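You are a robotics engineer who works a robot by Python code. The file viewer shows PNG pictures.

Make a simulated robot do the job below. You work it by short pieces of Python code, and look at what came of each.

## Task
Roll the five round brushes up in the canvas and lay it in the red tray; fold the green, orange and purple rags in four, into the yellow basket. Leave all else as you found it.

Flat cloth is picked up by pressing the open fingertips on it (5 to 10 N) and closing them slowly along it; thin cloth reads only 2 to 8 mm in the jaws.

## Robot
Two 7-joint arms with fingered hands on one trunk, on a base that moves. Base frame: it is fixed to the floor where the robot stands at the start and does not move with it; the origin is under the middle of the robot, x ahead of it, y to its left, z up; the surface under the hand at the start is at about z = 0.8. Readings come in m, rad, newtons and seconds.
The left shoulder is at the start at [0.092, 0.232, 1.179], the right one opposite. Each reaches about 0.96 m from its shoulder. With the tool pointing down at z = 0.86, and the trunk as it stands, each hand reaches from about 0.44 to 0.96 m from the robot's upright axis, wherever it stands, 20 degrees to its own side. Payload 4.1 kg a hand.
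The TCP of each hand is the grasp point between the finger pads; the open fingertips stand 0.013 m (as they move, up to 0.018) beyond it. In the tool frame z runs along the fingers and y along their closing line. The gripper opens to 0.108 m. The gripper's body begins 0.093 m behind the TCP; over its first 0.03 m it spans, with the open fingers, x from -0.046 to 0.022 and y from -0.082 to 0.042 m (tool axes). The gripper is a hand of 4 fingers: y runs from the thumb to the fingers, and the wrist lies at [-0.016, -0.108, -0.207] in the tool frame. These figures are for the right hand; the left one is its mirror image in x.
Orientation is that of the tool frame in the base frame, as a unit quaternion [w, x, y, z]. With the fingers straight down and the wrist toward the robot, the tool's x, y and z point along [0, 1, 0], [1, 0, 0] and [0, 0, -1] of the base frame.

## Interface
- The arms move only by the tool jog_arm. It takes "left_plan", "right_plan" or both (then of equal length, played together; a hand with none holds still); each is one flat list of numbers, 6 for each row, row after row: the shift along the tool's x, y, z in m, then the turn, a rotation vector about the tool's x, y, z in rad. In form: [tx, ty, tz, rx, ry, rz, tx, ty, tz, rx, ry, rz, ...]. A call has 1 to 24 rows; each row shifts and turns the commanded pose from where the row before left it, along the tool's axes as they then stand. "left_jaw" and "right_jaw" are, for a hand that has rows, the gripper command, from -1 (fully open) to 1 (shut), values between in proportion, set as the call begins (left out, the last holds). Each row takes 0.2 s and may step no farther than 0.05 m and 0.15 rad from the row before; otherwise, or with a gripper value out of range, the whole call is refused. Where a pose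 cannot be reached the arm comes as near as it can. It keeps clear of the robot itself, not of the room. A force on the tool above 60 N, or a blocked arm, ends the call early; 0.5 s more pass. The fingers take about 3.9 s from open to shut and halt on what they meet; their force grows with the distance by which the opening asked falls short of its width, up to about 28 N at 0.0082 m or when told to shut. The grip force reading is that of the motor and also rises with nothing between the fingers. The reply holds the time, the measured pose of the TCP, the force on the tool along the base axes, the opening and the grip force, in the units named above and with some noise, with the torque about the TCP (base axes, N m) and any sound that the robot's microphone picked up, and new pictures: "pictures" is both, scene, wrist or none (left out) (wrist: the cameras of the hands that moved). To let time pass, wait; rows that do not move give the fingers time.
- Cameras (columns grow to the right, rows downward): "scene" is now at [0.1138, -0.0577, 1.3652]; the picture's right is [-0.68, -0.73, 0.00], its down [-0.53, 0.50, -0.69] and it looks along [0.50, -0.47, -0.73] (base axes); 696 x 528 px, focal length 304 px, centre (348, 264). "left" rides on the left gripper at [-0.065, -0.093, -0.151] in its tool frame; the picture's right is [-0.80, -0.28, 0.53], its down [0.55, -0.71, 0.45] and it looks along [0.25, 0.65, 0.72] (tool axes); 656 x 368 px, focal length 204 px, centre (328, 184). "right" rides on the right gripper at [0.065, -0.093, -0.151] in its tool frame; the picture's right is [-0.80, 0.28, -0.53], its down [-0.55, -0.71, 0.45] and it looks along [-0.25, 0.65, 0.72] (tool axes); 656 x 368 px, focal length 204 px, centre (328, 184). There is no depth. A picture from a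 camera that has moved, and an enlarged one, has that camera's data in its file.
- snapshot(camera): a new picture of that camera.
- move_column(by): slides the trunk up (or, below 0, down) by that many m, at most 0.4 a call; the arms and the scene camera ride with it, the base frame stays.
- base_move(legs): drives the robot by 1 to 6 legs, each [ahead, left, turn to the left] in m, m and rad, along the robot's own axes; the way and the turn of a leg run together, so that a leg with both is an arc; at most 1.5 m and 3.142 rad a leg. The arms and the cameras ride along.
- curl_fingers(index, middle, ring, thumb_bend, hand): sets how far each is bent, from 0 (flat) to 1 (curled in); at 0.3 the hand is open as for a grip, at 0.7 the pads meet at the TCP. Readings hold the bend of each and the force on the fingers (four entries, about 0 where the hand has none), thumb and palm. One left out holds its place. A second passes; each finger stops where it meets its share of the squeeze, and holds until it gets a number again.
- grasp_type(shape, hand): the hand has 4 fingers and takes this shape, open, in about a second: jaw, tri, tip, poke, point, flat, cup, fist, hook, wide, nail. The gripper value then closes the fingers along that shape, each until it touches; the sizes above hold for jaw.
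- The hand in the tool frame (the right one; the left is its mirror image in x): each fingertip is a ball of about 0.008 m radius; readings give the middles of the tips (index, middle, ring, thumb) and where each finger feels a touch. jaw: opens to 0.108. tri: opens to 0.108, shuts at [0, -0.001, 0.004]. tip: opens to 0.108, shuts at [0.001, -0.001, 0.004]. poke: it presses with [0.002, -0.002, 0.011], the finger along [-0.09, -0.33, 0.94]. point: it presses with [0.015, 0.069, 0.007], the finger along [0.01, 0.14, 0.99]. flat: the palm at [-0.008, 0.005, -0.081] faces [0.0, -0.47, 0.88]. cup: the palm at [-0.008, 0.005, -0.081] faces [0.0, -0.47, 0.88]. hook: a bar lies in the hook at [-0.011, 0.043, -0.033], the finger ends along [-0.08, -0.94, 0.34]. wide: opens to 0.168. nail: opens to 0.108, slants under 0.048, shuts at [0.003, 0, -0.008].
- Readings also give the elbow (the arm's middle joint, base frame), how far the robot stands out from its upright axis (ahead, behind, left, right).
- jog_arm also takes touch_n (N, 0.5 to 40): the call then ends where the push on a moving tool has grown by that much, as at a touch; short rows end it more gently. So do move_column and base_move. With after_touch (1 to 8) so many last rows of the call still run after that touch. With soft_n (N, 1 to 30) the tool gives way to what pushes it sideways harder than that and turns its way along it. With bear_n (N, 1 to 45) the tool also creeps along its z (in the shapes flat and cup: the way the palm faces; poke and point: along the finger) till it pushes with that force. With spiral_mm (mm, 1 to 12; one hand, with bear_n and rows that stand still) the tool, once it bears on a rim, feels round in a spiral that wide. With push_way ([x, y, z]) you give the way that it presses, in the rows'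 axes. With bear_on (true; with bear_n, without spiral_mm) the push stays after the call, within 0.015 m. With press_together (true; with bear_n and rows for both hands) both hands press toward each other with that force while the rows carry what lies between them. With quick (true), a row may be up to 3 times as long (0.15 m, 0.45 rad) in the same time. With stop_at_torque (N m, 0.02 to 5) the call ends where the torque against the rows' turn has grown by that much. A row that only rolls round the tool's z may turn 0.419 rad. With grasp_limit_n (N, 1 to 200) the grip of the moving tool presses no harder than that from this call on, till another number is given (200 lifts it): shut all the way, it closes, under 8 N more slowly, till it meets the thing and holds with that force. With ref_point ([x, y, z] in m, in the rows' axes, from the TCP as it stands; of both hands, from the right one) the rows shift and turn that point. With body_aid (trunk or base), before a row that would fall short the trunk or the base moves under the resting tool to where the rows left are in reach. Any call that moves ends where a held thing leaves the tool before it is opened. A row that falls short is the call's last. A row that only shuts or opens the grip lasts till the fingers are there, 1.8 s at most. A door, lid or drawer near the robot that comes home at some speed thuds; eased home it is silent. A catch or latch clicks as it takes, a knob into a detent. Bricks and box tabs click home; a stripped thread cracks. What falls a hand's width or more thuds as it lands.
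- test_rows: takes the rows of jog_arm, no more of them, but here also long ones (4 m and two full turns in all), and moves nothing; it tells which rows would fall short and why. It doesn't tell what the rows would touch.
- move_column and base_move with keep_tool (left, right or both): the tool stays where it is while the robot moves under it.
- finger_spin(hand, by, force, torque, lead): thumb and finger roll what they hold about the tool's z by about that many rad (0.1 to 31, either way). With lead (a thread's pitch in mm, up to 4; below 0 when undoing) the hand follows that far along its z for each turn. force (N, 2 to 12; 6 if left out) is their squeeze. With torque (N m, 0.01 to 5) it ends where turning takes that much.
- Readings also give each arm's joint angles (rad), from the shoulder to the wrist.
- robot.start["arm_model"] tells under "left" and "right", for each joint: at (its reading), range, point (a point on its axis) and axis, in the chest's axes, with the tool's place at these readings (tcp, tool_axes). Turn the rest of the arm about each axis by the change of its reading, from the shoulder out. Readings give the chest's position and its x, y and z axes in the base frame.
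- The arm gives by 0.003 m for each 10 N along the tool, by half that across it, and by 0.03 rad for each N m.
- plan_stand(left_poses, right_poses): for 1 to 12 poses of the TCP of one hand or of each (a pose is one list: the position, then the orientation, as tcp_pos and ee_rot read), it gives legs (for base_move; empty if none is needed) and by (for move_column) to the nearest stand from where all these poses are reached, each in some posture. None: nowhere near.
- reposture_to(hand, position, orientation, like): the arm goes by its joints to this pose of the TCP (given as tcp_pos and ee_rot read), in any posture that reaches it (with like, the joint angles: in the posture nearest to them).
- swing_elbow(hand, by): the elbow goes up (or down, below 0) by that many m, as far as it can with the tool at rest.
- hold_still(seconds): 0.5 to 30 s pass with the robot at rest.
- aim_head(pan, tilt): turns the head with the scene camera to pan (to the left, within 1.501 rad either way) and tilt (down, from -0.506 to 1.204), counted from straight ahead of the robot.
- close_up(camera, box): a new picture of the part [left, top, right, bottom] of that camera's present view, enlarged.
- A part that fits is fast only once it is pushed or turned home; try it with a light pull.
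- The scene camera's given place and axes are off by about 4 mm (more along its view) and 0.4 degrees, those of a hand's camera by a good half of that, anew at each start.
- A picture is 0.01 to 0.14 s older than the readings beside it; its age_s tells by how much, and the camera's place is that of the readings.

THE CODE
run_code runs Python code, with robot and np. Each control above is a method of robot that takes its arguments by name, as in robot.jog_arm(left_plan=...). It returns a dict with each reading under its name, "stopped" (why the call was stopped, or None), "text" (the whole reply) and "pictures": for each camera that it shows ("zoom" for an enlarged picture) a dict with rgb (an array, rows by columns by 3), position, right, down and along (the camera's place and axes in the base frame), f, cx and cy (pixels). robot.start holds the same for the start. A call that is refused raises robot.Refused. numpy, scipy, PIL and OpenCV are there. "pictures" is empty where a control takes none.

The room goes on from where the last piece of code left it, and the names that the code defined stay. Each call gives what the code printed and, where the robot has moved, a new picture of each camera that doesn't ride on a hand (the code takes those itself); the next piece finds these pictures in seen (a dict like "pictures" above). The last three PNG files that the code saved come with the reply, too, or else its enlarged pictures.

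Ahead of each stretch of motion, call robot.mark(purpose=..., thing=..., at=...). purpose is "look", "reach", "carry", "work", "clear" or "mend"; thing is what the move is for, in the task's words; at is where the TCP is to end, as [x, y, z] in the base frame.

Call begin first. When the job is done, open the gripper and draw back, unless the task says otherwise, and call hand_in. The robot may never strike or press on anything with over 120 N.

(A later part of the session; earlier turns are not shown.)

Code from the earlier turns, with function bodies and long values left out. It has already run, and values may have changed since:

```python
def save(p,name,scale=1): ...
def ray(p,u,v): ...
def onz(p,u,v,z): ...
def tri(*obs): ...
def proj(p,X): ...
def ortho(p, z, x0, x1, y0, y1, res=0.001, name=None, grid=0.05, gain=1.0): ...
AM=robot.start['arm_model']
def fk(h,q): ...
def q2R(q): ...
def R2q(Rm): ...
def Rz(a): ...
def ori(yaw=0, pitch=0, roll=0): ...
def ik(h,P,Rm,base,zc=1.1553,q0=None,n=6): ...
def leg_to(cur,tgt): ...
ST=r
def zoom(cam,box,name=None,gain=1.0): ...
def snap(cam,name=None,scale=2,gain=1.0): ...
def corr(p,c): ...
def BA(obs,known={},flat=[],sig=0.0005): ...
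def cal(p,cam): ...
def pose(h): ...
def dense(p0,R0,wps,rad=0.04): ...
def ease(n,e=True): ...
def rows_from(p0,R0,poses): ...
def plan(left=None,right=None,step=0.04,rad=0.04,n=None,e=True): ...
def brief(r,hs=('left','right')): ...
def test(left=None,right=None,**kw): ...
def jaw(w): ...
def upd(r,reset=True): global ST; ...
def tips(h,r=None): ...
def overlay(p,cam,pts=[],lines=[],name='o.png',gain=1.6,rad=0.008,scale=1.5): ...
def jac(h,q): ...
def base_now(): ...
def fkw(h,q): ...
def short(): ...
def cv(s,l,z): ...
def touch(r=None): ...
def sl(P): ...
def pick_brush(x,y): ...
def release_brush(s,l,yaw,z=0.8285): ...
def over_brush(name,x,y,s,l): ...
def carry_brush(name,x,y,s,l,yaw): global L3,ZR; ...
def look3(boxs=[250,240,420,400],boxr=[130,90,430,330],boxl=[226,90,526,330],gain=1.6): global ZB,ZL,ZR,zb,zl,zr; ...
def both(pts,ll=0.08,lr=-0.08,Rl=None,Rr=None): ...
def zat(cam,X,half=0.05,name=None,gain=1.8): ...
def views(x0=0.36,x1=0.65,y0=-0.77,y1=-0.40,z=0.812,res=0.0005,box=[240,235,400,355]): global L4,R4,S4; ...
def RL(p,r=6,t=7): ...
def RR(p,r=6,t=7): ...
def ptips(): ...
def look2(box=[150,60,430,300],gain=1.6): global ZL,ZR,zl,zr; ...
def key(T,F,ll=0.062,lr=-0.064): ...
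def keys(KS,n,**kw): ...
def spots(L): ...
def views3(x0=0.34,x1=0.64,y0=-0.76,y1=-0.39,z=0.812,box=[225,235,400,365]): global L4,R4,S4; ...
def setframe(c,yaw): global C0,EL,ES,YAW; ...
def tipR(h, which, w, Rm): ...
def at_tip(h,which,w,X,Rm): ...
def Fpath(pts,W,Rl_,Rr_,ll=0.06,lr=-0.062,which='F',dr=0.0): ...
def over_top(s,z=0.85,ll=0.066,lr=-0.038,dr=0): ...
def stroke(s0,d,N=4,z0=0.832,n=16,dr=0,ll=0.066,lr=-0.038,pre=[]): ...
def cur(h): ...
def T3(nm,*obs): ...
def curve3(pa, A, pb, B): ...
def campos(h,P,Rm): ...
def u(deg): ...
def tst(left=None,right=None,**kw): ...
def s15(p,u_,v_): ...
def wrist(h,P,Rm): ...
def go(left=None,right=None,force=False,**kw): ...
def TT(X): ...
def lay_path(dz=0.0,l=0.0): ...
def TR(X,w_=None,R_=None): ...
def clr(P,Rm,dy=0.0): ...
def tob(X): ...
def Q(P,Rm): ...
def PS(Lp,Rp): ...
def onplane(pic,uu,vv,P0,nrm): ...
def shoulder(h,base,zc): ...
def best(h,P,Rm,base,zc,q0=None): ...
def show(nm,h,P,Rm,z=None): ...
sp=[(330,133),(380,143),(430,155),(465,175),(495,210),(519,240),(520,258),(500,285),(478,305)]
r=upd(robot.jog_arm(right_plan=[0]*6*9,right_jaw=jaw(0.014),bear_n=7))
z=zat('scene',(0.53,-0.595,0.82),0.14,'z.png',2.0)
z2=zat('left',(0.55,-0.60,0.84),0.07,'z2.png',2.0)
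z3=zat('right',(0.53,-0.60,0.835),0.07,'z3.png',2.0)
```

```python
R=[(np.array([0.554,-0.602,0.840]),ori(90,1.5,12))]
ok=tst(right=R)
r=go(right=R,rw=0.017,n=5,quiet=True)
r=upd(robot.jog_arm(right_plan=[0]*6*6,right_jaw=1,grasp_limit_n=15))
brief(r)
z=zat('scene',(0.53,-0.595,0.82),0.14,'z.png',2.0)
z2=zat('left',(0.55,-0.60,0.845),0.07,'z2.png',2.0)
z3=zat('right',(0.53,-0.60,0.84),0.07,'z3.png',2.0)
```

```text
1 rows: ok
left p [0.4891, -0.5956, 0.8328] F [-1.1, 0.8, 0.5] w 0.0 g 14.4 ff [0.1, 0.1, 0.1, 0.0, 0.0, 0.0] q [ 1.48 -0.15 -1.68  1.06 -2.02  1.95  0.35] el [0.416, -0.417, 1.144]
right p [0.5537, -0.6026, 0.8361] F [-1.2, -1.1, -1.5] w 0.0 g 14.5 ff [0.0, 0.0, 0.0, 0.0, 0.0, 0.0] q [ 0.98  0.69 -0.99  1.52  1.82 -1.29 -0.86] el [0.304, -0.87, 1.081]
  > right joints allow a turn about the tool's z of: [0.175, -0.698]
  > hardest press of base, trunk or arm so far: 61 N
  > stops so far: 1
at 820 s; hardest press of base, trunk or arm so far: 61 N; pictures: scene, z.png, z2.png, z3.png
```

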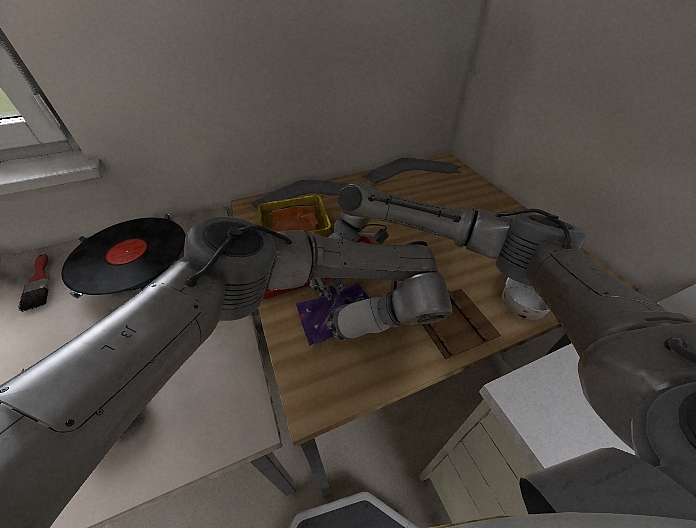

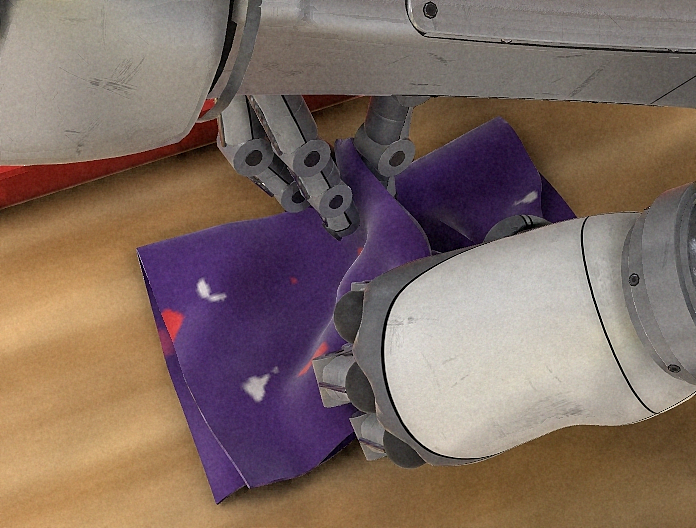

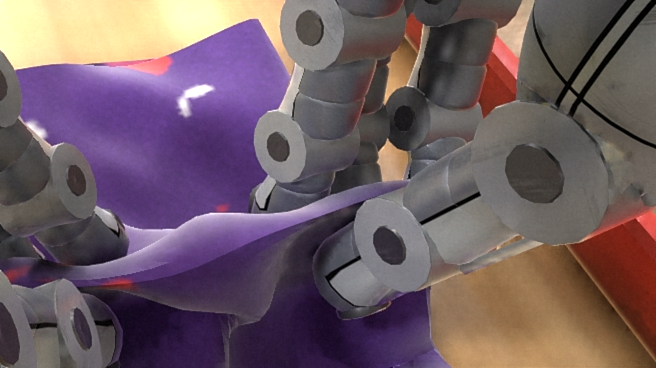

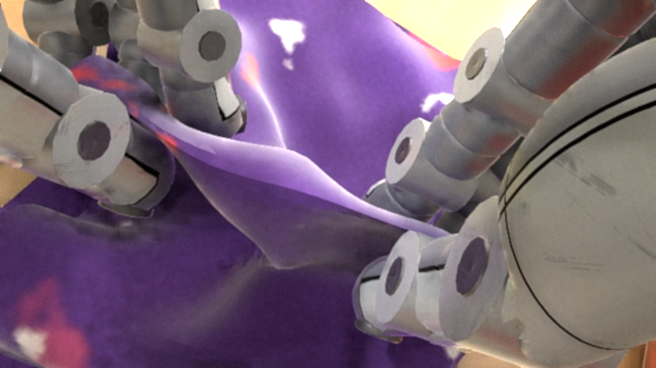

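```python
from scipy.interpolate import PchipInterpolator
def pairpose(v):
    cx,cy,zz,psi,pl_,pr_,rl,rr,sep,dz=v
    e=np.array([np.cos(np.radians(psi+90)),np.sin(np.radians(psi+90)),0])
    c=np.array([cx,cy,zz])
    return (c+e*sep/2-[0,0,dz/2],ori(psi,pl_,rl)),(c-e*sep/2+[0,0,dz/2],ori(psi,pr_,rr))
def pairplan(V,n,w=None):
    V=np.array(V,float)
    d=np.linalg.norm(np.diff(V[:,:3],axis=0),axis=1)+0.25*np.radians(np.abs(np.diff(V[:,3:8],axis=0)).max(1))
    t=np.r_[0,np.cumsum(d)]/d.sum(); f_=PchipInterpolator(t,V)
    P=[pairpose(f_(s)) for s in ease(n,True)]
    # blend out the small offset between the measured start and the first key
    out={}
    for k,h in enumerate(('left','right')):
        off=cur(h)[0]-pairpose(V[0])[k][0]
        out[h]=[(p[k][0]+off*max(0,1-3*s),p[k][1]) for p,s in zip(P,ease(n,True))]
    return out
def pairtest(PS):
    n=len(PS['left']); idx=np.unique(np.linspace(0,n-1,min(n,24)).round().astype(int))
    r=robot.test_rows(**{h+'_plan':rows_from(*cur(h),[PS[h][i] for i in idx]) for h in PS})
    bad='fall short' in r['text']
    print(r['text'][:600] if bad else 'ok'); return not bad
def pairgo(PS,**kw):
    n=len(PS['left']);nc=int(np.ceil(n/24));per=int(np.ceil(n/nc))
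    for c in range(nc):
        r=upd(robot.jog_arm(**{h+'_plan':rows_from(*cur(h),PS[h][c*per:(c+1)*per]) for h in PS},**kw))
        if r['stopped']: print('STOP',r['stopped']);break
    brief(r);return r
V0=[0.5214,-0.599,0.8345,90,1.5,1.5,-36,12,0.065,0.003]
V1=[0.521,-0.600,0.90,90,0,0,-28,17,0.067,0.0]
V2=[0.523,-0.600,0.962,86,-2,-2,-25,19,0.068,0.0]
V3=[0.56,-0.598,0.985,42,-5,-5,-25,19,0.068,0.0]
V4=[0.63,-0.592,0.992,-9.3,-10,-10,-25,19,0.068,0.0]
PSa=pairplan([V0,V1,V2],10)
print(pairtest(PSa)); print(pairtest(pairplan([V0,V1,V2,V3,V4],24)))
```

```text
left hand would fall short: row 5 (row 5: the arm would meet the other arm; short by 0.009 m and 0.017 rad; another posture of the arm reaches the last pose; with body_aid the robot looks for a place from which the rows are in reach)
left fingertips at the last pose, as now bent (base frame): [[0.498, -0.601, 0.963], [0.482, -0.596, 0.953], [0.465, -0.597, 0.95], [0.489, -0.615, 0.96]]
right fingertips at the last pose, as now bent (base frame): [[0.548, -0.596, 0.96], [0.565, -0.598, 0.953], [0.583, -0.604, 0.952], [0.554, -0.614, 0.958]]
False
ok
True
at 820 s; hardest press of base, trunk or arm so far: 61 N; pictures: scene
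```

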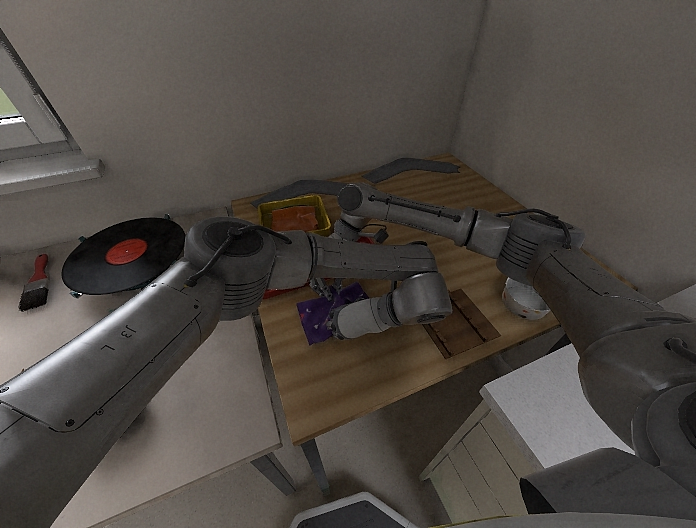

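```python
print(ST.keys() if hasattr(ST,'keys') else ST)
p=snap('scene','s.png')
```

```text
dict_keys(['stopped', 'text', 'clock', 'left_tcp_pos', 'left_ee_rot', 'left_contact_force', 'left_mean force', 'left_torque', 'left_grip_width', 'left_gripper_force', 'left_shape', 'left_bend', 'left_finger forces', 'left_fingertips', 'left_joint angles', 'left_elbow', 'right_tcp_pos', 'right_ee_rot', 'right_contact_force', 'right_mean force', 'right_torque', 'right_grip_width', 'right_gripper_force', 'right_shape', 'right_bend', 'right_finger forces', 'right_fingertips', 'right_joint angles', 'right_elbow', "right joints allow a turn about the tool's z of", 'trunk travel left (down, up)', 'robot x, y, heading', 'stands out', 'chest position', 'chest axes', 'head pan, tilt', 'hardest press of base, trunk or arm so far', 'stops so far', 'pictures'])
at 820 s; hardest press of base, trunk or arm so far: 61 N; pictures: s.png
```

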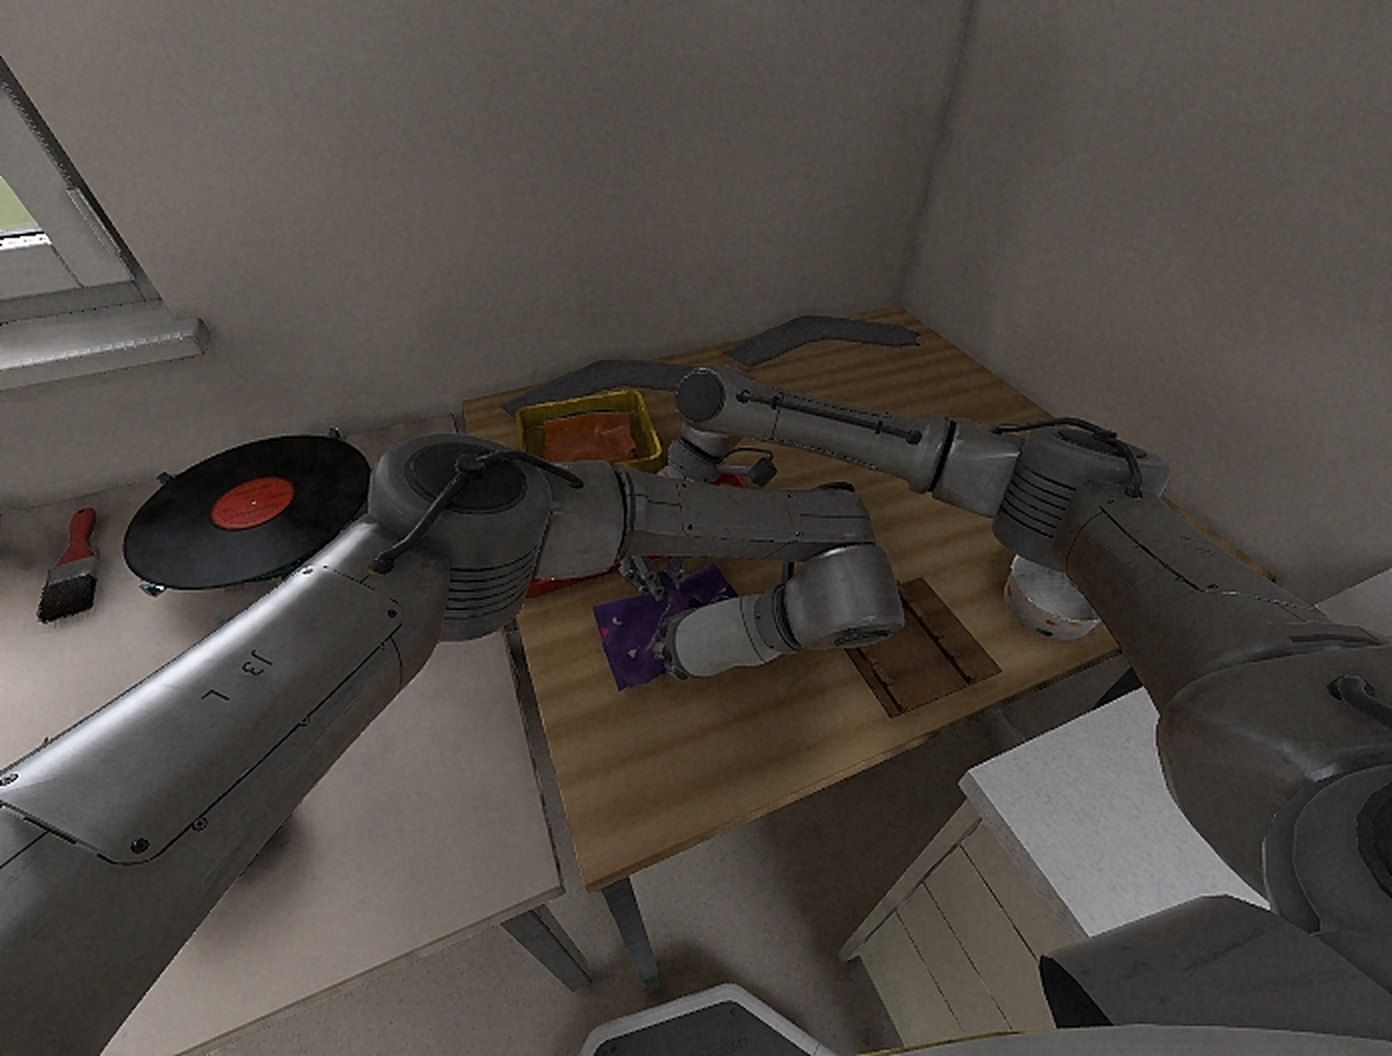

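```python
brief(ST)
print(ST['chest position'],ST['robot x, y, heading'],ST['trunk travel left (down, up)'])
V0=[0.5214,-0.599,0.8345,90,1.5,1.5,-36,12,0.065,0.003]
V1=[0.521,-0.6,0.90,90,0,0,-33,19,0.067,0]
V2=[0.523,-0.6,0.962,86,-2,-2,-30,21,0.068,0]
V3=[0.56,-0.598,0.985,42,-5,-5,-27,20,0.068,0]
V4=[0.63,-0.592,0.992,-9.3,-10,-10,-26,20,0.068,0]
PS=pairplan([V0,V1,V2],12);pairtest(PS)
PS=pairplan([V0,V1,V2,V3,V4],24);pairtest(PS)
pl=snap('left','l.png',2,1.6);pr=snap('right','r.png',2,1.6)
```

```text
left p [0.4891, -0.5956, 0.8328] F [-1.1, 0.8, 0.5] w 0.0 g 14.4 ff [0.1, 0.1, 0.1, 0.0, 0.0, 0.0] q [ 1.48 -0.15 -1.68  1.06 -2.02  1.95  0.35] el [0.416, -0.417, 1.144]
right p [0.5537, -0.6026, 0.8361] F [-1.2, -1.1, -1.5] w 0.0 g 14.5 ff [0.0, 0.0, 0.0, 0.0, 0.0, 0.0] q [ 0.98  0.69 -0.99  1.52  1.82 -1.29 -0.86] el [0.304, -0.87, 1.081]
  > right joints allow a turn about the tool's z of: [0.175, -0.698]
  > hardest press of base, trunk or arm so far: 61 N
  > stops so far: 1
[-0.0039, -0.3947, 1.2139] [-0.0083, -0.3902, -0.196] [-0.721, 0.219]
ok
ok
at 820 s; hardest press of base, trunk or arm so far: 61 N; pictures: scene, l.png, r.png
```

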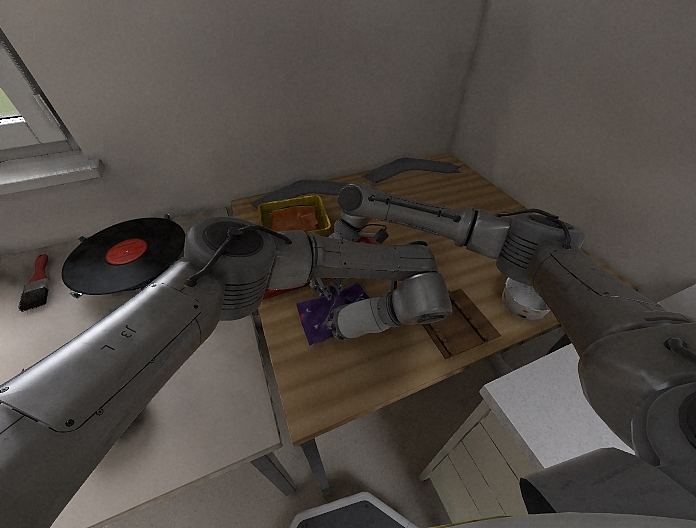

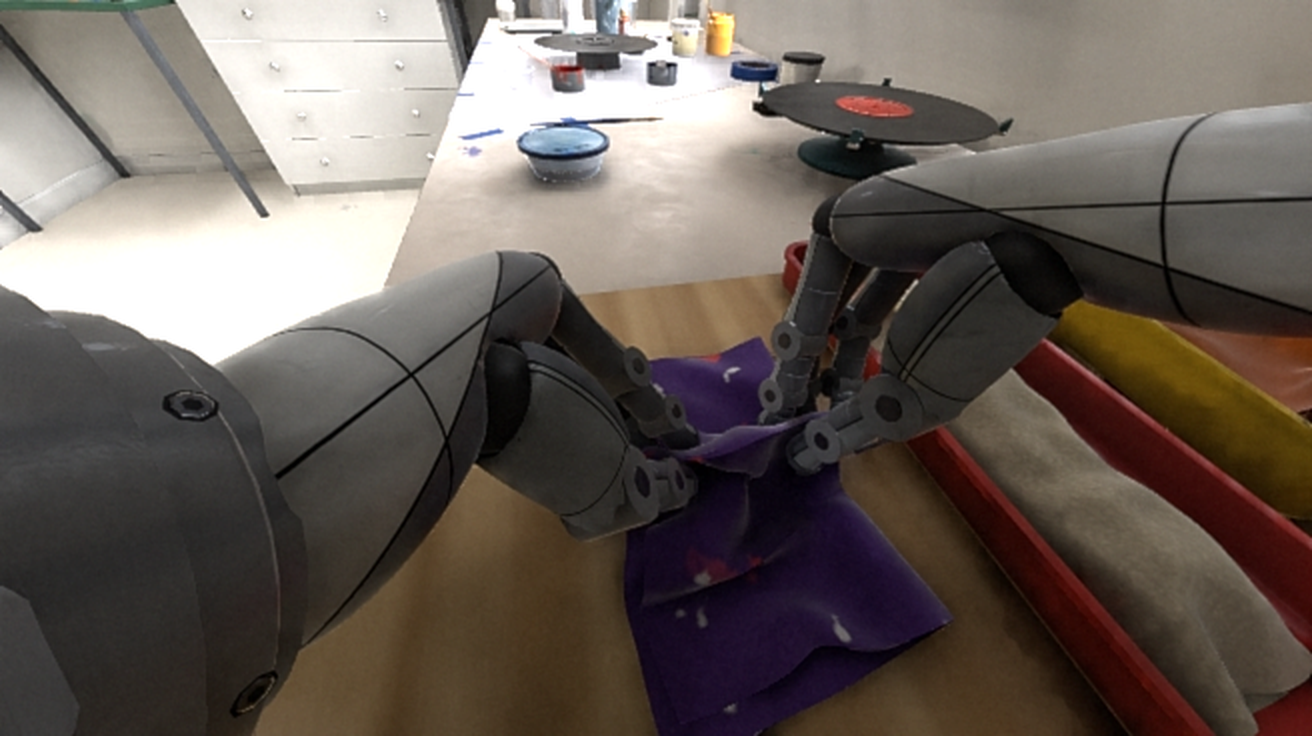

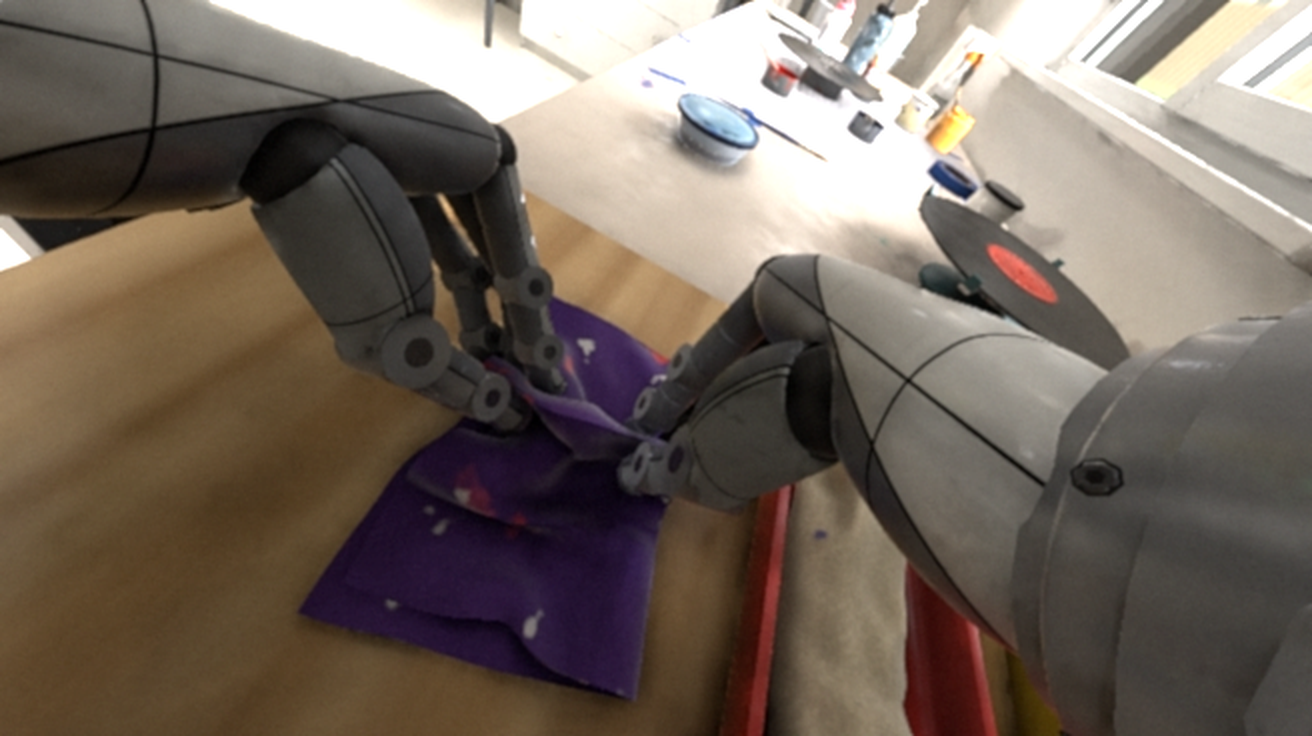

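```python
robot.mark(purpose='work',thing='purple rag',at=[0.523,-0.6,0.962])
PS=pairplan([V0,V1,V2],13)
r=pairgo(PS)
pl=snap('left','l.png',2,1.6);pr=snap('right','r.png',2,1.6)
z=zat('scene',[0.523,-0.6,0.9],0.16,'z.png',2.0)
```

```text
left p [0.4887, -0.598, 0.9625] F [1.2, 0.7, 0.6] w 0.0 g 14.7 ff [0.0, 0.1, 0.1, 0.1, 0.0, 0.1] q [ 1.78  0.03 -1.63  1.3  -1.71  1.91  0.3 ] el [0.444, -0.396, 1.269]
right p [0.5566, -0.6024, 0.9622] F [-1.0, -0.2, -0.4] w 0.0 g 14.7 ff [0.0, 0.1, 0.0, 0.0, 0.0, 0.0] q [ 1.18  0.73 -0.96  1.51  2.   -1.48 -0.62] el [0.332, -0.87, 1.152]
  > left joints allow a turn about the tool's z of: [1.047, -0.349]
  > right joints allow a turn about the tool's z of: [0.349, -0.524]
  > hardest press of base, trunk or arm so far: 61 N
  > stops so far: 1
at 824 s; hardest press of base, trunk or arm so far: 61 N; pictures: scene, l.png, r.png, z.png
```

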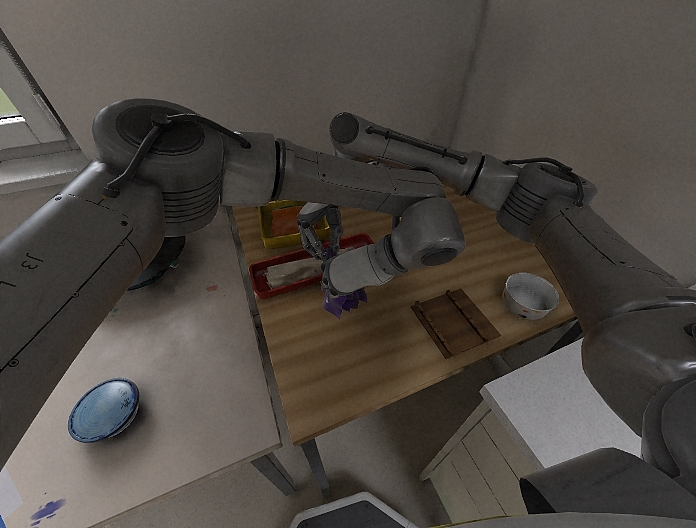

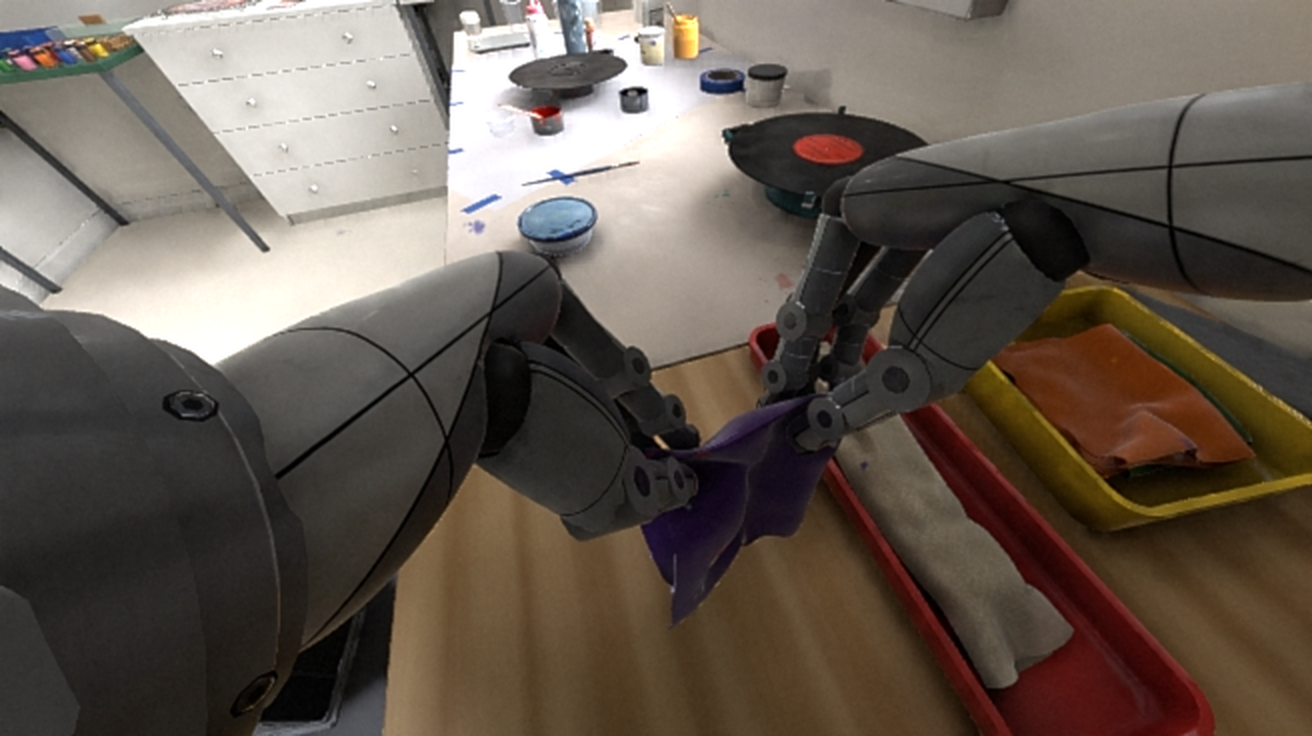

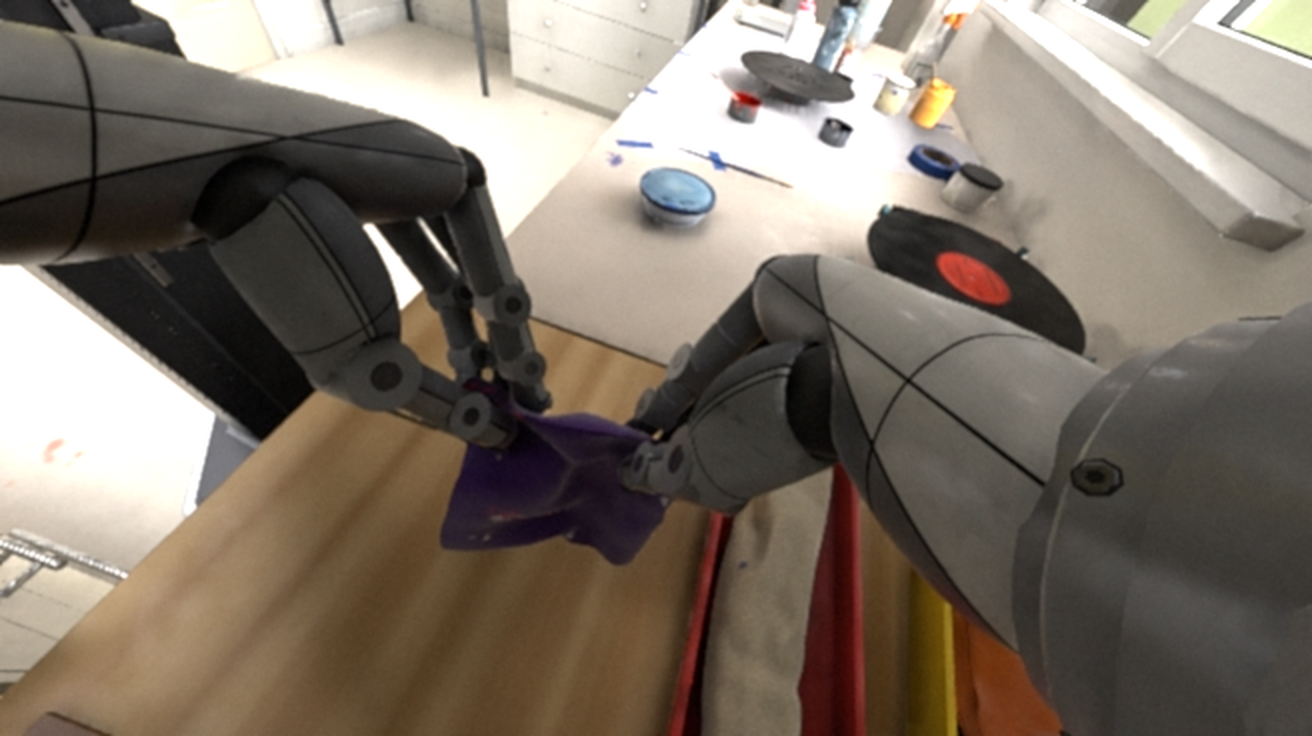

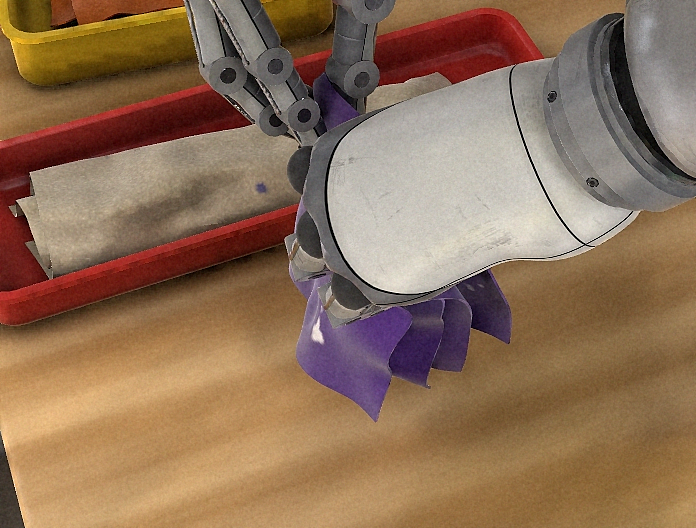

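```python
PS=pairplan([V2,V3,V4],20)
if pairtest(PS):
    robot.mark(purpose='carry',thing='purple rag',at=[0.63,-0.592,0.992])
    r=pairgo(PS)
    pl=snap('left','l.png',2,1.6);pr=snap('right','r.png',2,1.6)
    z=zat('scene',[0.63,-0.6,0.93],0.16,'z.png',2.0)
```

```text
ok
left p [0.6353, -0.5593, 0.991] F [1.7, -1.4, 1.6] w 0.0 g 15.3 ff [0.0, 0.1, 0.0, 0.0, 0.0, 0.0] q [ 1.73  0.72 -1.77  1.51 -1.67  0.64 -1.64] el [0.498, -0.148, 1.326]
right p [0.6256, -0.6249, 0.9919] F [-1.4, 0.0, -0.7] w 0.0 g 14.9 ff [0.1, 0.0, 0.0, 0.0, 0.0, 0.0] q [ 1.13  0.94 -1.08  1.96  1.06 -1.16  1.39] el [0.281, -0.928, 1.167]
  > left joints allow a turn about the tool's z of: [0.524, -2.269]
  > right joints allow a turn about the tool's z of: [1.047, -2.618]
  > hardest press of base, trunk or arm so far: 61 N
  > stops so far: 1
at 830 s; hardest press of base, trunk or arm so far: 61 N; pictures: scene, l.png, r.png, z.png
```

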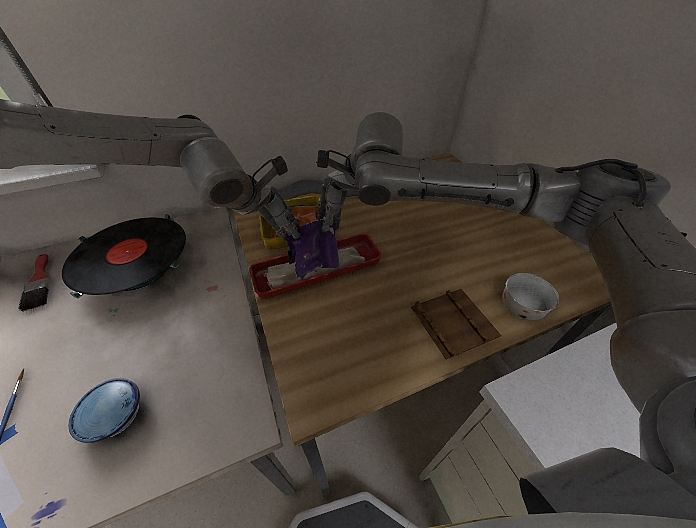

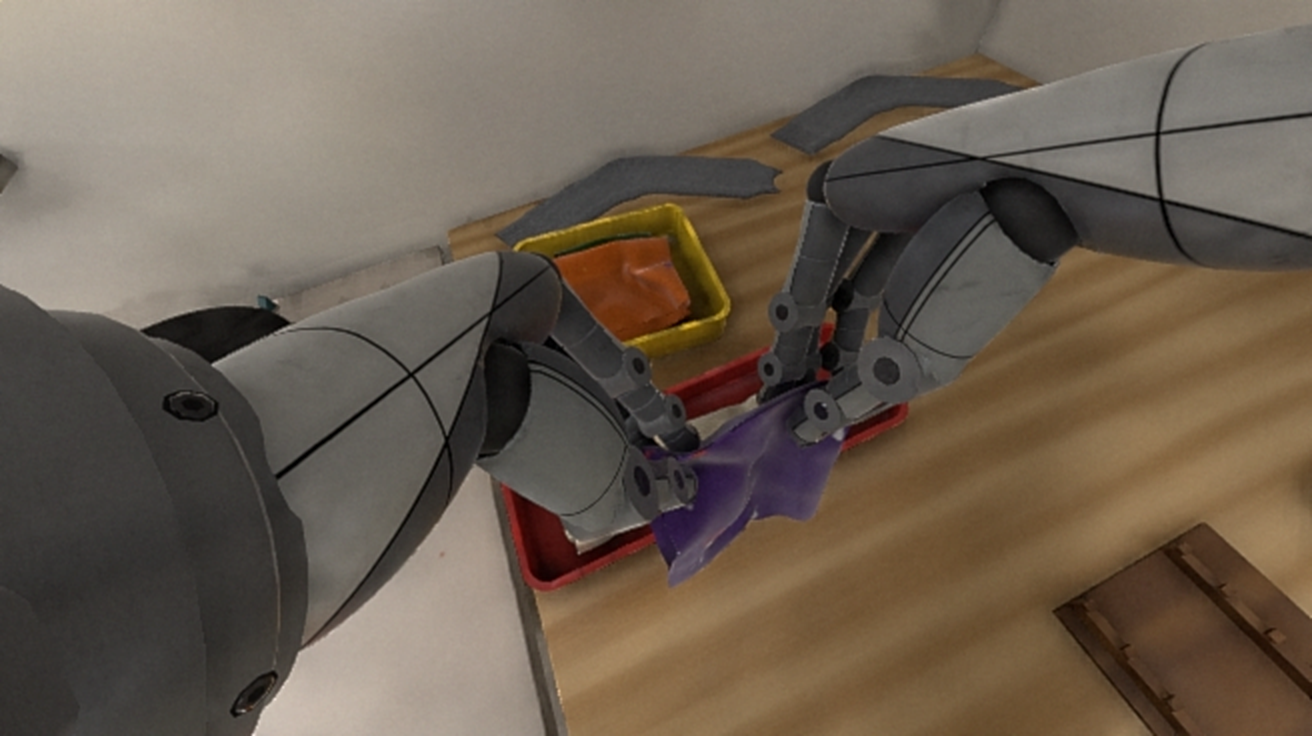

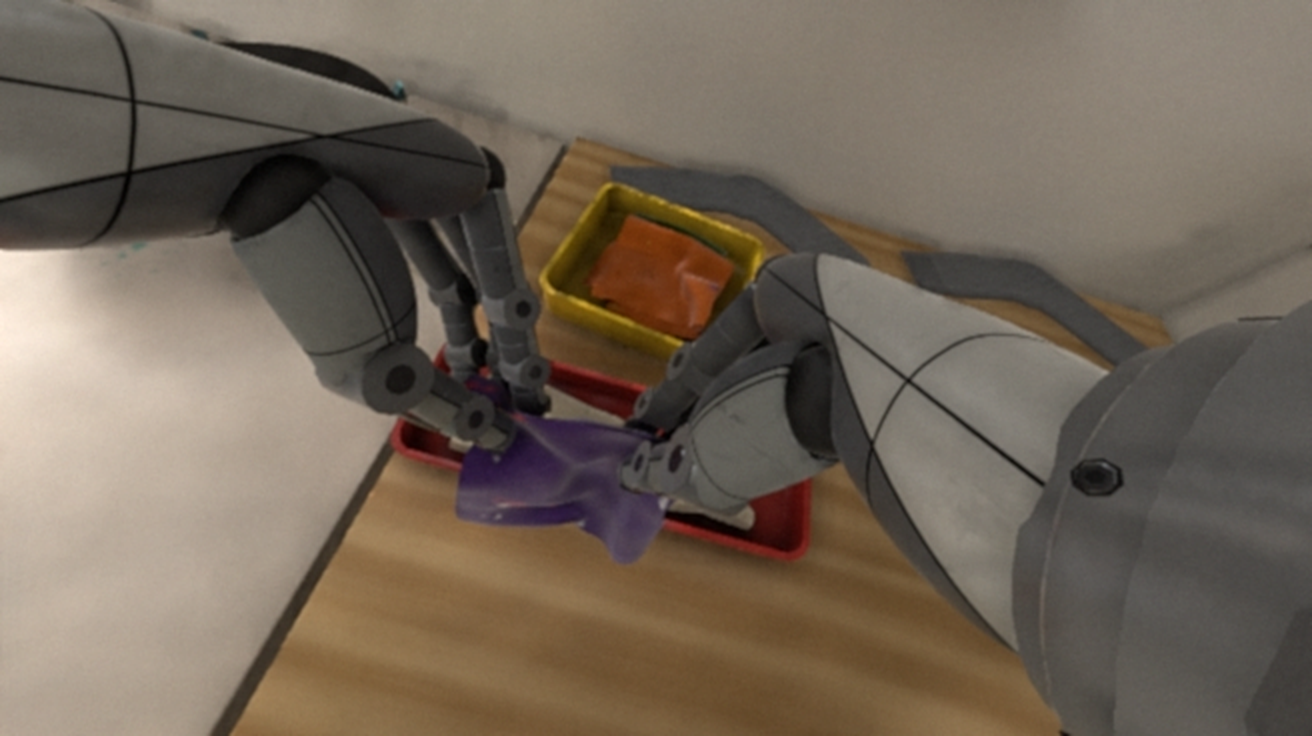

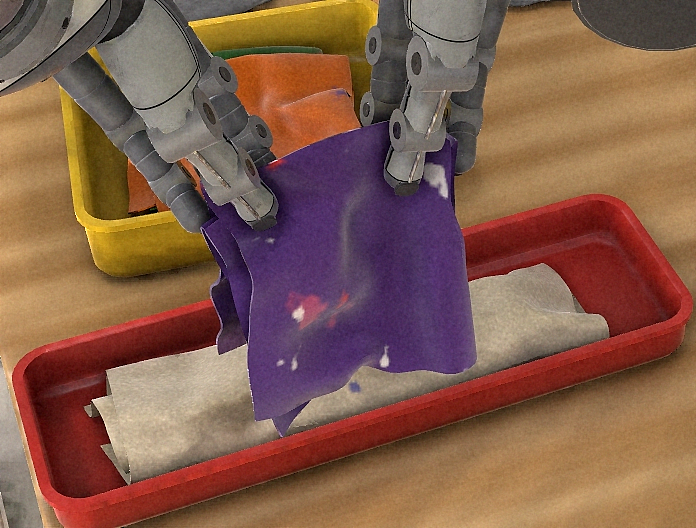

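```python
setframe((0.880,-0.619),-9.3)
print(sl(pose('left')[0]),sl(pose('right')[0]))
zl=zat('left',[0.63,-0.59,0.94],0.1,'zl.png',1.8)
zr=zat('right',[0.63,-0.59,0.94],0.1,'zr.png',1.8)
zs=zat('scene',[0.63,-0.59,0.94],0.11,'zs.png',2.0)
```

```text
(-0.2511, 0.0194) (-0.2501, -0.0469)
at 830 s; hardest press of base, trunk or arm so far: 61 N; pictures: zl.png, zr.png, zs.png
```

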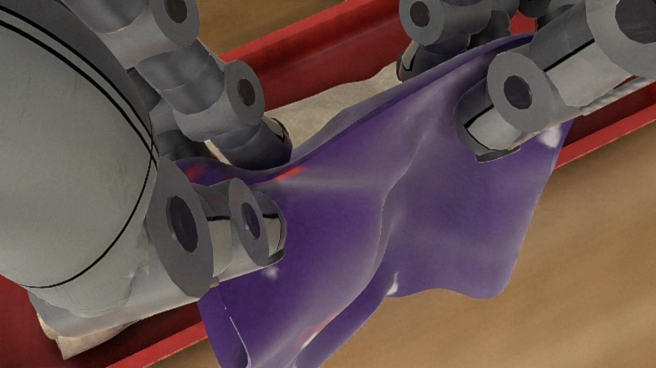

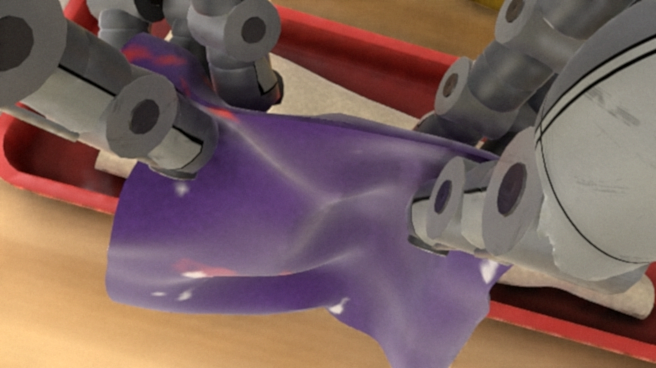

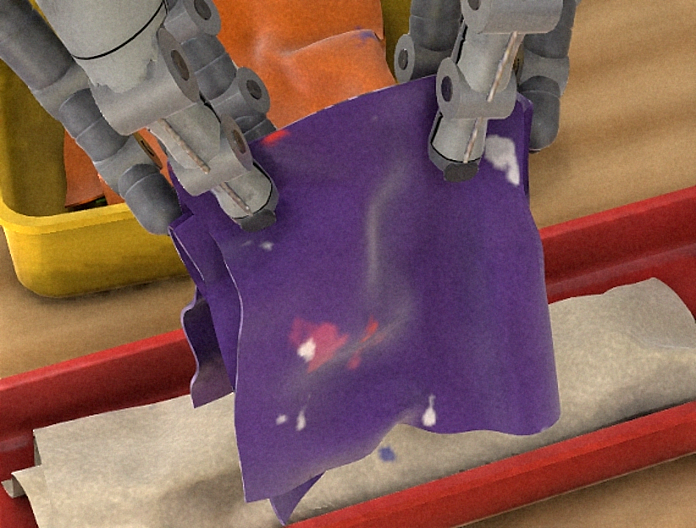

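```python
plc=cal(pl,'left');prc=cal(pr,'right')
T3('spot',(zs,430,414),(zl,393,286),(zr,338,308))
T3('BL',(zs,246,502),(plc,335,291.5),(prc,229,258.5))
T3('BR',(zs,556,424),(plc,405,259),(prc,315,281))
T3('spotR',(zs,503,158),(zl,551,135),(zr,488,270))
T3('red',(zs,276,136),(zl,292,171),(zr,222,113))
base=ST['robot x, y, heading']
for zc in (1.21,1.17,1.14,1.12,1.10):
    for (s,zz,a,b) in ((0.03,0.864,27,20),(0.0,0.868,15,5),(-0.04,0.88,0,-10)):
        v=np.r_[cv(s,0,zz),-9.3,a,b,-27,19,0.067,0]
        L,R_=pairpose(v)
        dl=np.linalg.norm(wrist('left',*L)-shoulder('left',base,zc));dr=np.linalg.norm(wrist('right',*R_)-shoulder('right',base,zc))
        print(zc,s,round(dl,3),round(dr,3),wrist('left',*L).round(3),wrist('right',*R_).round(3))
```

```text
spot [ 0.6019 -0.6011  0.8943] sl (-0.2774, -0.0273) err [0.0009, 0.0005, 0.001]
BL [ 0.5908 -0.5329  0.8981] sl (-0.2993, 0.0383) err [0.0027, 0.0018, 0.0038]
BR [ 0.5852 -0.636   0.887 ] sl (-0.2881, -0.0644) err [0.0037, 0.0037, 0.0019]
spotR [ 0.604  -0.6337  0.9888] sl (-0.27, -0.0591) err [0.0004, 0.0008, 0.0009]
red [ 0.6199 -0.5691  1.0096] sl (-0.2648, 0.0072) err [0.0003, 0.0004, 0.0006]
1.21 0.03 0.736 0.731 [ 0.758 -0.455  0.973] [ 0.726 -0.711  1.006]
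1.21 0.0 0.72 0.731 [ 0.755 -0.455  1.011] [ 0.739 -0.713  1.048]
1.21 -0.04 0.709 0.733 [ 0.757 -0.455  1.057] [ 0.749 -0.715  1.086]
1.17 0.03 0.723 0.719 [ 0.758 -0.455  0.973] [ 0.726 -0.711  1.006]
1.17 0.0 0.709 0.722 [ 0.755 -0.455  1.011] [ 0.739 -0.713  1.048]
1.17 -0.04 0.7 0.726 [ 0.757 -0.455  1.057] [ 0.749 -0.715  1.086]
1.14 0.03 0.714 0.712 [ 0.758 -0.455  0.973] [ 0.726 -0.711  1.006]
1.14 0.0 0.702 0.716 [ 0.755 -0.455  1.011] [ 0.739 -0.713  1.048]
1.14 -0.04 0.695 0.722 [ 0.757 -0.455  1.057] [ 0.749 -0.715  1.086]
1.12 0.03 0.709 0.708 [ 0.758 -0.455  0.973] [ 0.726 -0.711  1.006]
1.12 0.0 0.697 0.713 [ 0.755 -0.455  1.011] [ 0.739 -0.713  1.048]
1.12 -0.04 0.692 0.72 [ 0.757 -0.455  1.057] [ 0.749 -0.715  1.086]
1.1 0.03 0.705 0.704 [ 0.758 -0.455  0.973] [ 0.726 -0.711  1.006]
1.1 0.0 0.694 0.711 [ 0.755 -0.455  1.011] [ 0.739 -0.713  1.048]
1.1 -0.04 0.69 0.719 [ 0.757 -0.455  1.057] [ 0.749 -0.715  1.086]
at 830 s; hardest press of base, trunk or arm so far: 61 N; pictures: none, as the robot has not moved
```

```python
for zc in (1.12,1.09,1.06,1.03):
    for (s,zz) in ((-0.11,0.935),(-0.075,0.905),(-0.04,0.88),(0.0,0.868),(0.02,0.863),(0.04,0.86)):
        res=[]
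        for k,h in enumerate(('left','right')):
            best=None
            for a in np.arange(-25,60,1.):
                v=np.r_[cv(s,0,zz),-9.3,a,a,-26,19,0.067,0]
                d=np.linalg.norm(wrist(h,*pairpose(v)[k])-shoulder(h,base,zc))
                if d<=0.710: best=a;break
            res.append(best)
        print(zc,s,zz,res)
print(shoulder('left',base,1.08),shoulder('right',base,1.08))
for h,k in (('left',0),('right',1)):
    print(h,ik(h,*pose(h),base,1.07,q0=np.array(ST[h+'_joint angles']),n=1))
    for (s,zz,a) in ((-0.11,0.935,-15),(-0.04,0.88,0),(0.02,0.863,16),(0.04,0.86,28)):
        v=np.r_[cv(s,0,zz),-9.3,a,a,-26,19,0.067,0]
        print('  ',s,ik(h,*pairpose(v)[k],base,1.07,q0=np.array(ST[h+'_joint angles']),n=1))
print(AM['left']['range'],AM['right']['range'],ST['stands out'])
```

```text
1.12 -0.11 0.935 [np.float64(-25.0), np.float64(-25.0)]
1.12 -0.075 0.905 [np.float64(-17.0), np.float64(-17.0)]
1.12 -0.04 0.88 [np.float64(-5.0), np.float64(-7.0)]
1.12 0.0 0.868 [np.float64(10.0), np.float64(7.0)]
1.12 0.02 0.863 [np.float64(20.0), np.float64(15.0)]
1.12 0.04 0.86 [None, np.float64(26.0)]
1.09 -0.11 0.935 [np.float64(-25.0), np.float64(-25.0)]
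1.09 -0.075 0.905 [np.float64(-17.0), np.float64(-17.0)]
1.09 -0.04 0.88 [np.float64(-6.0), np.float64(-7.0)]
1.09 0.0 0.868 [np.float64(8.0), np.float64(5.0)]
1.09 0.02 0.863 [np.float64(17.0), np.float64(13.0)]
1.09 0.04 0.86 [np.float64(30.0), np.float64(22.0)]
1.06 -0.11 0.935 [np.float64(-25.0), np.float64(-25.0)]
1.06 -0.075 0.905 [np.float64(-17.0), np.float64(-17.0)]
1.06 -0.04 0.88 [np.float64(-7.0), np.float64(-7.0)]
1.06 0.0 0.868 [np.float64(7.0), np.float64(5.0)]
1.06 0.02 0.863 [np.float64(15.0), np.float64(12.0)]
1.06 0.04 0.86 [np.float64(25.0), np.float64(20.0)]
1.03 -0.11 0.935 [np.float64(-25.0), np.float64(-24.0)]
1.03 -0.075 0.905 [np.float64(-16.0), np.float64(-16.0)]
1.03 -0.04 0.88 [np.float64(-7.0), np.float64(-7.0)]
1.03 0.0 0.868 [np.float64(6.0), np.float64(4.0)]
1.03 0.02 0.863 [np.float64(14.0), np.float64(11.0)]
1.03 0.04 0.86 [np.float64(23.0), np.float64(19.0)]
[ 0.1269 -0.1815  1.104 ] [ 0.0358 -0.6406  1.104 ]
left [(np.float64(0.0056), np.float64(0.001), array([ 1.72,  0.79, -1.4 ,  1.46, -1.58,  1.  , -1.82]), array([ 0.49, -0.12,  1.19]))]
   -0.11 [(np.float64(0.0149), np.float64(0.004), array([ 1.57,  0.5 , -1.29,  0.71, -1.42,  1.06, -2.41]), array([ 0.51, -0.21,  1.11]))]
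   -0.04 [(np.float64(0.0215), np.float64(0.008), array([ 1.49,  0.41, -1.3 ,  0.55, -1.49,  0.75, -2.56]), array([ 0.5 , -0.24,  1.07]))]
   0.02 [(np.float64(0.0454), np.float64(0.033), array([ 1.43,  0.28, -1.29,  0.32, -1.4 ,  0.43, -2.85]), array([ 0.49, -0.27,  1.04]))]
   0.04 [(np.float64(0.0535), np.float64(0.059), array([ 1.37,  0.26, -1.22,  0.32, -1.47,  0.19, -2.94]), array([ 0.49, -0.27,  1.01]))]
right [(np.float64(0.0041), np.float64(0.001), array([ 1.55,  1.07, -1.27,  1.94,  1.42, -1.11,  1.38]), array([ 0.28, -0.92,  1.17]))]
   -0.11 [(np.float64(0.0033), np.float64(0.001), array([ 1.51,  0.68, -1.21,  1.19,  1.51, -1.17,  0.95]), array([ 0.37, -0.82,  1.11]))]
   -0.04 [(np.float64(0.0011), np.float64(0.0), array([ 1.34,  0.55, -1.06,  1.06,  1.14, -0.96,  0.87]), array([ 0.38, -0.79,  1.04]))]
   0.02 [(np.float64(0.0006), np.float64(0.001), array([ 1.27,  0.44, -1.02,  0.88,  0.88, -0.65,  0.85]), array([ 0.38, -0.76,  1.  ]))]
   0.04 [(np.float64(0.0007), np.float64(0.0), array([ 1.18,  0.4 , -0.96,  0.84,  0.55, -0.44,  0.99]), array([ 0.38, -0.76,  0.97]))]
[[-1.15192, 2.96706], [-0.40143, 2.56563], [-2.56563, 2.56563], [0.03491, 2.51327], [-2.86234, 2.86234], [-2.00713, 2.00713], [-3.00197, 3.00197]] [[-1.15192, 2.96706], [-0.40143, 2.56563], [-2.56563, 2.56563], [0.03491, 2.51327], [-2.86234, 2.86234], [-2.00713, 2.00713], [-3.00197, 3.00197]] [0.73, 0.29, 0.42, 0.54]
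at 830 s; hardest press of base, trunk or arm so far: 61 N; pictures: none, as the robot has not moved
```

```python
robot.mark(purpose='carry',thing='purple rag',at=[0.90,-0.622,0.864])
r=upd(robot.move_column(by=-0.12,keep_tool='both'));brief(r);print(r['chest position'],np.linalg.norm(pose('left')[0]-pose('right')[0]))
def K(s,zz,a,b,rl=-26,rr=19,l=0.0,sep=0.067,dz=0): return list(np.r_[cv(s,l,zz),-9.3,a,b,rl,rr,sep,dz])
pc=(pose('left')[0]+pose('right')[0])/2
W0=list(np.r_[pc,-9.3,-10,-10,-26,20,np.linalg.norm(pose('left')[0]-pose('right')[0]),0])
W1=K(-0.165,0.985,-13,-13,l=-0.004)
W2=K(-0.115,0.938,-15,-15)
W3=K(-0.075,0.903,-10,-10)
W4=K(-0.04,0.88,0,-3)
W5=K(0.0,0.868,13,8)
W6=K(0.02,0.863,22,15)
W7=K(0.035,0.861,31,22)
PS=pairplan([W0,W1,W2,W3,W4,W5,W6,W7],24);pairtest(PS)
```

```text
left p [0.6349, -0.5587, 0.9916] F [1.9, -0.9, 1.1] w 0.0 g 15.3 ff [0.0, 0.0, 0.1, 0.0, 0.0, 0.1] q [ 1.86  0.8  -1.68  1.5  -1.46  0.8  -1.79] el [0.479, -0.13, 1.26]
right p [0.6251, -0.6254, 0.992] F [-0.3, 0.0, -1.0] w 0.0 g 15.2 ff [0.0, 0.0, 0.1, 0.0, 0.0, 0.1] q [ 1.33  1.   -1.    1.96  1.29 -1.28  1.36] el [0.289, -0.927, 1.121]
  > hardest press of base, trunk or arm so far: 61 N
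  > stops so far: 1
[-0.0039, -0.3932, 1.0942] 0.06741728265066754
ok
at 832 s; hardest press of base, trunk or arm so far: 61 N; pictures: scene
```

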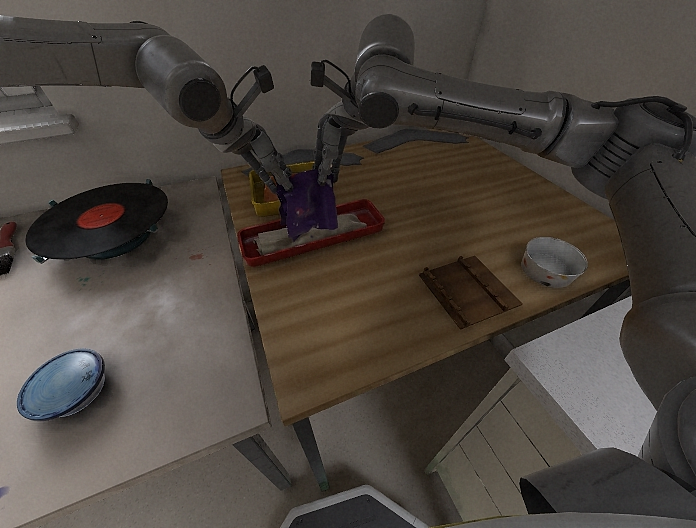

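```python
for zz in (0.88,0.89,0.90):
    print(zz,'far corner',sl(onz(zs,193,407,zz)),'2nd',sl(onz(zs,283,524,zz)))
zs2=zat('scene',[0.63,-0.59,0.94],0.11,'zs2.png',2.0)
```

```text
0.88 far corner (-0.2379, 0.0453) 2nd (-0.298, 0.0258)
0.89 far corner (-0.2478, 0.0454) 2nd (-0.3068, 0.0264)
0.9 far corner (-0.2578, 0.0456) 2nd (-0.3157, 0.0269)
at 834 s; hardest press of base, trunk or arm so far: 61 N; pictures: zs2.png
```

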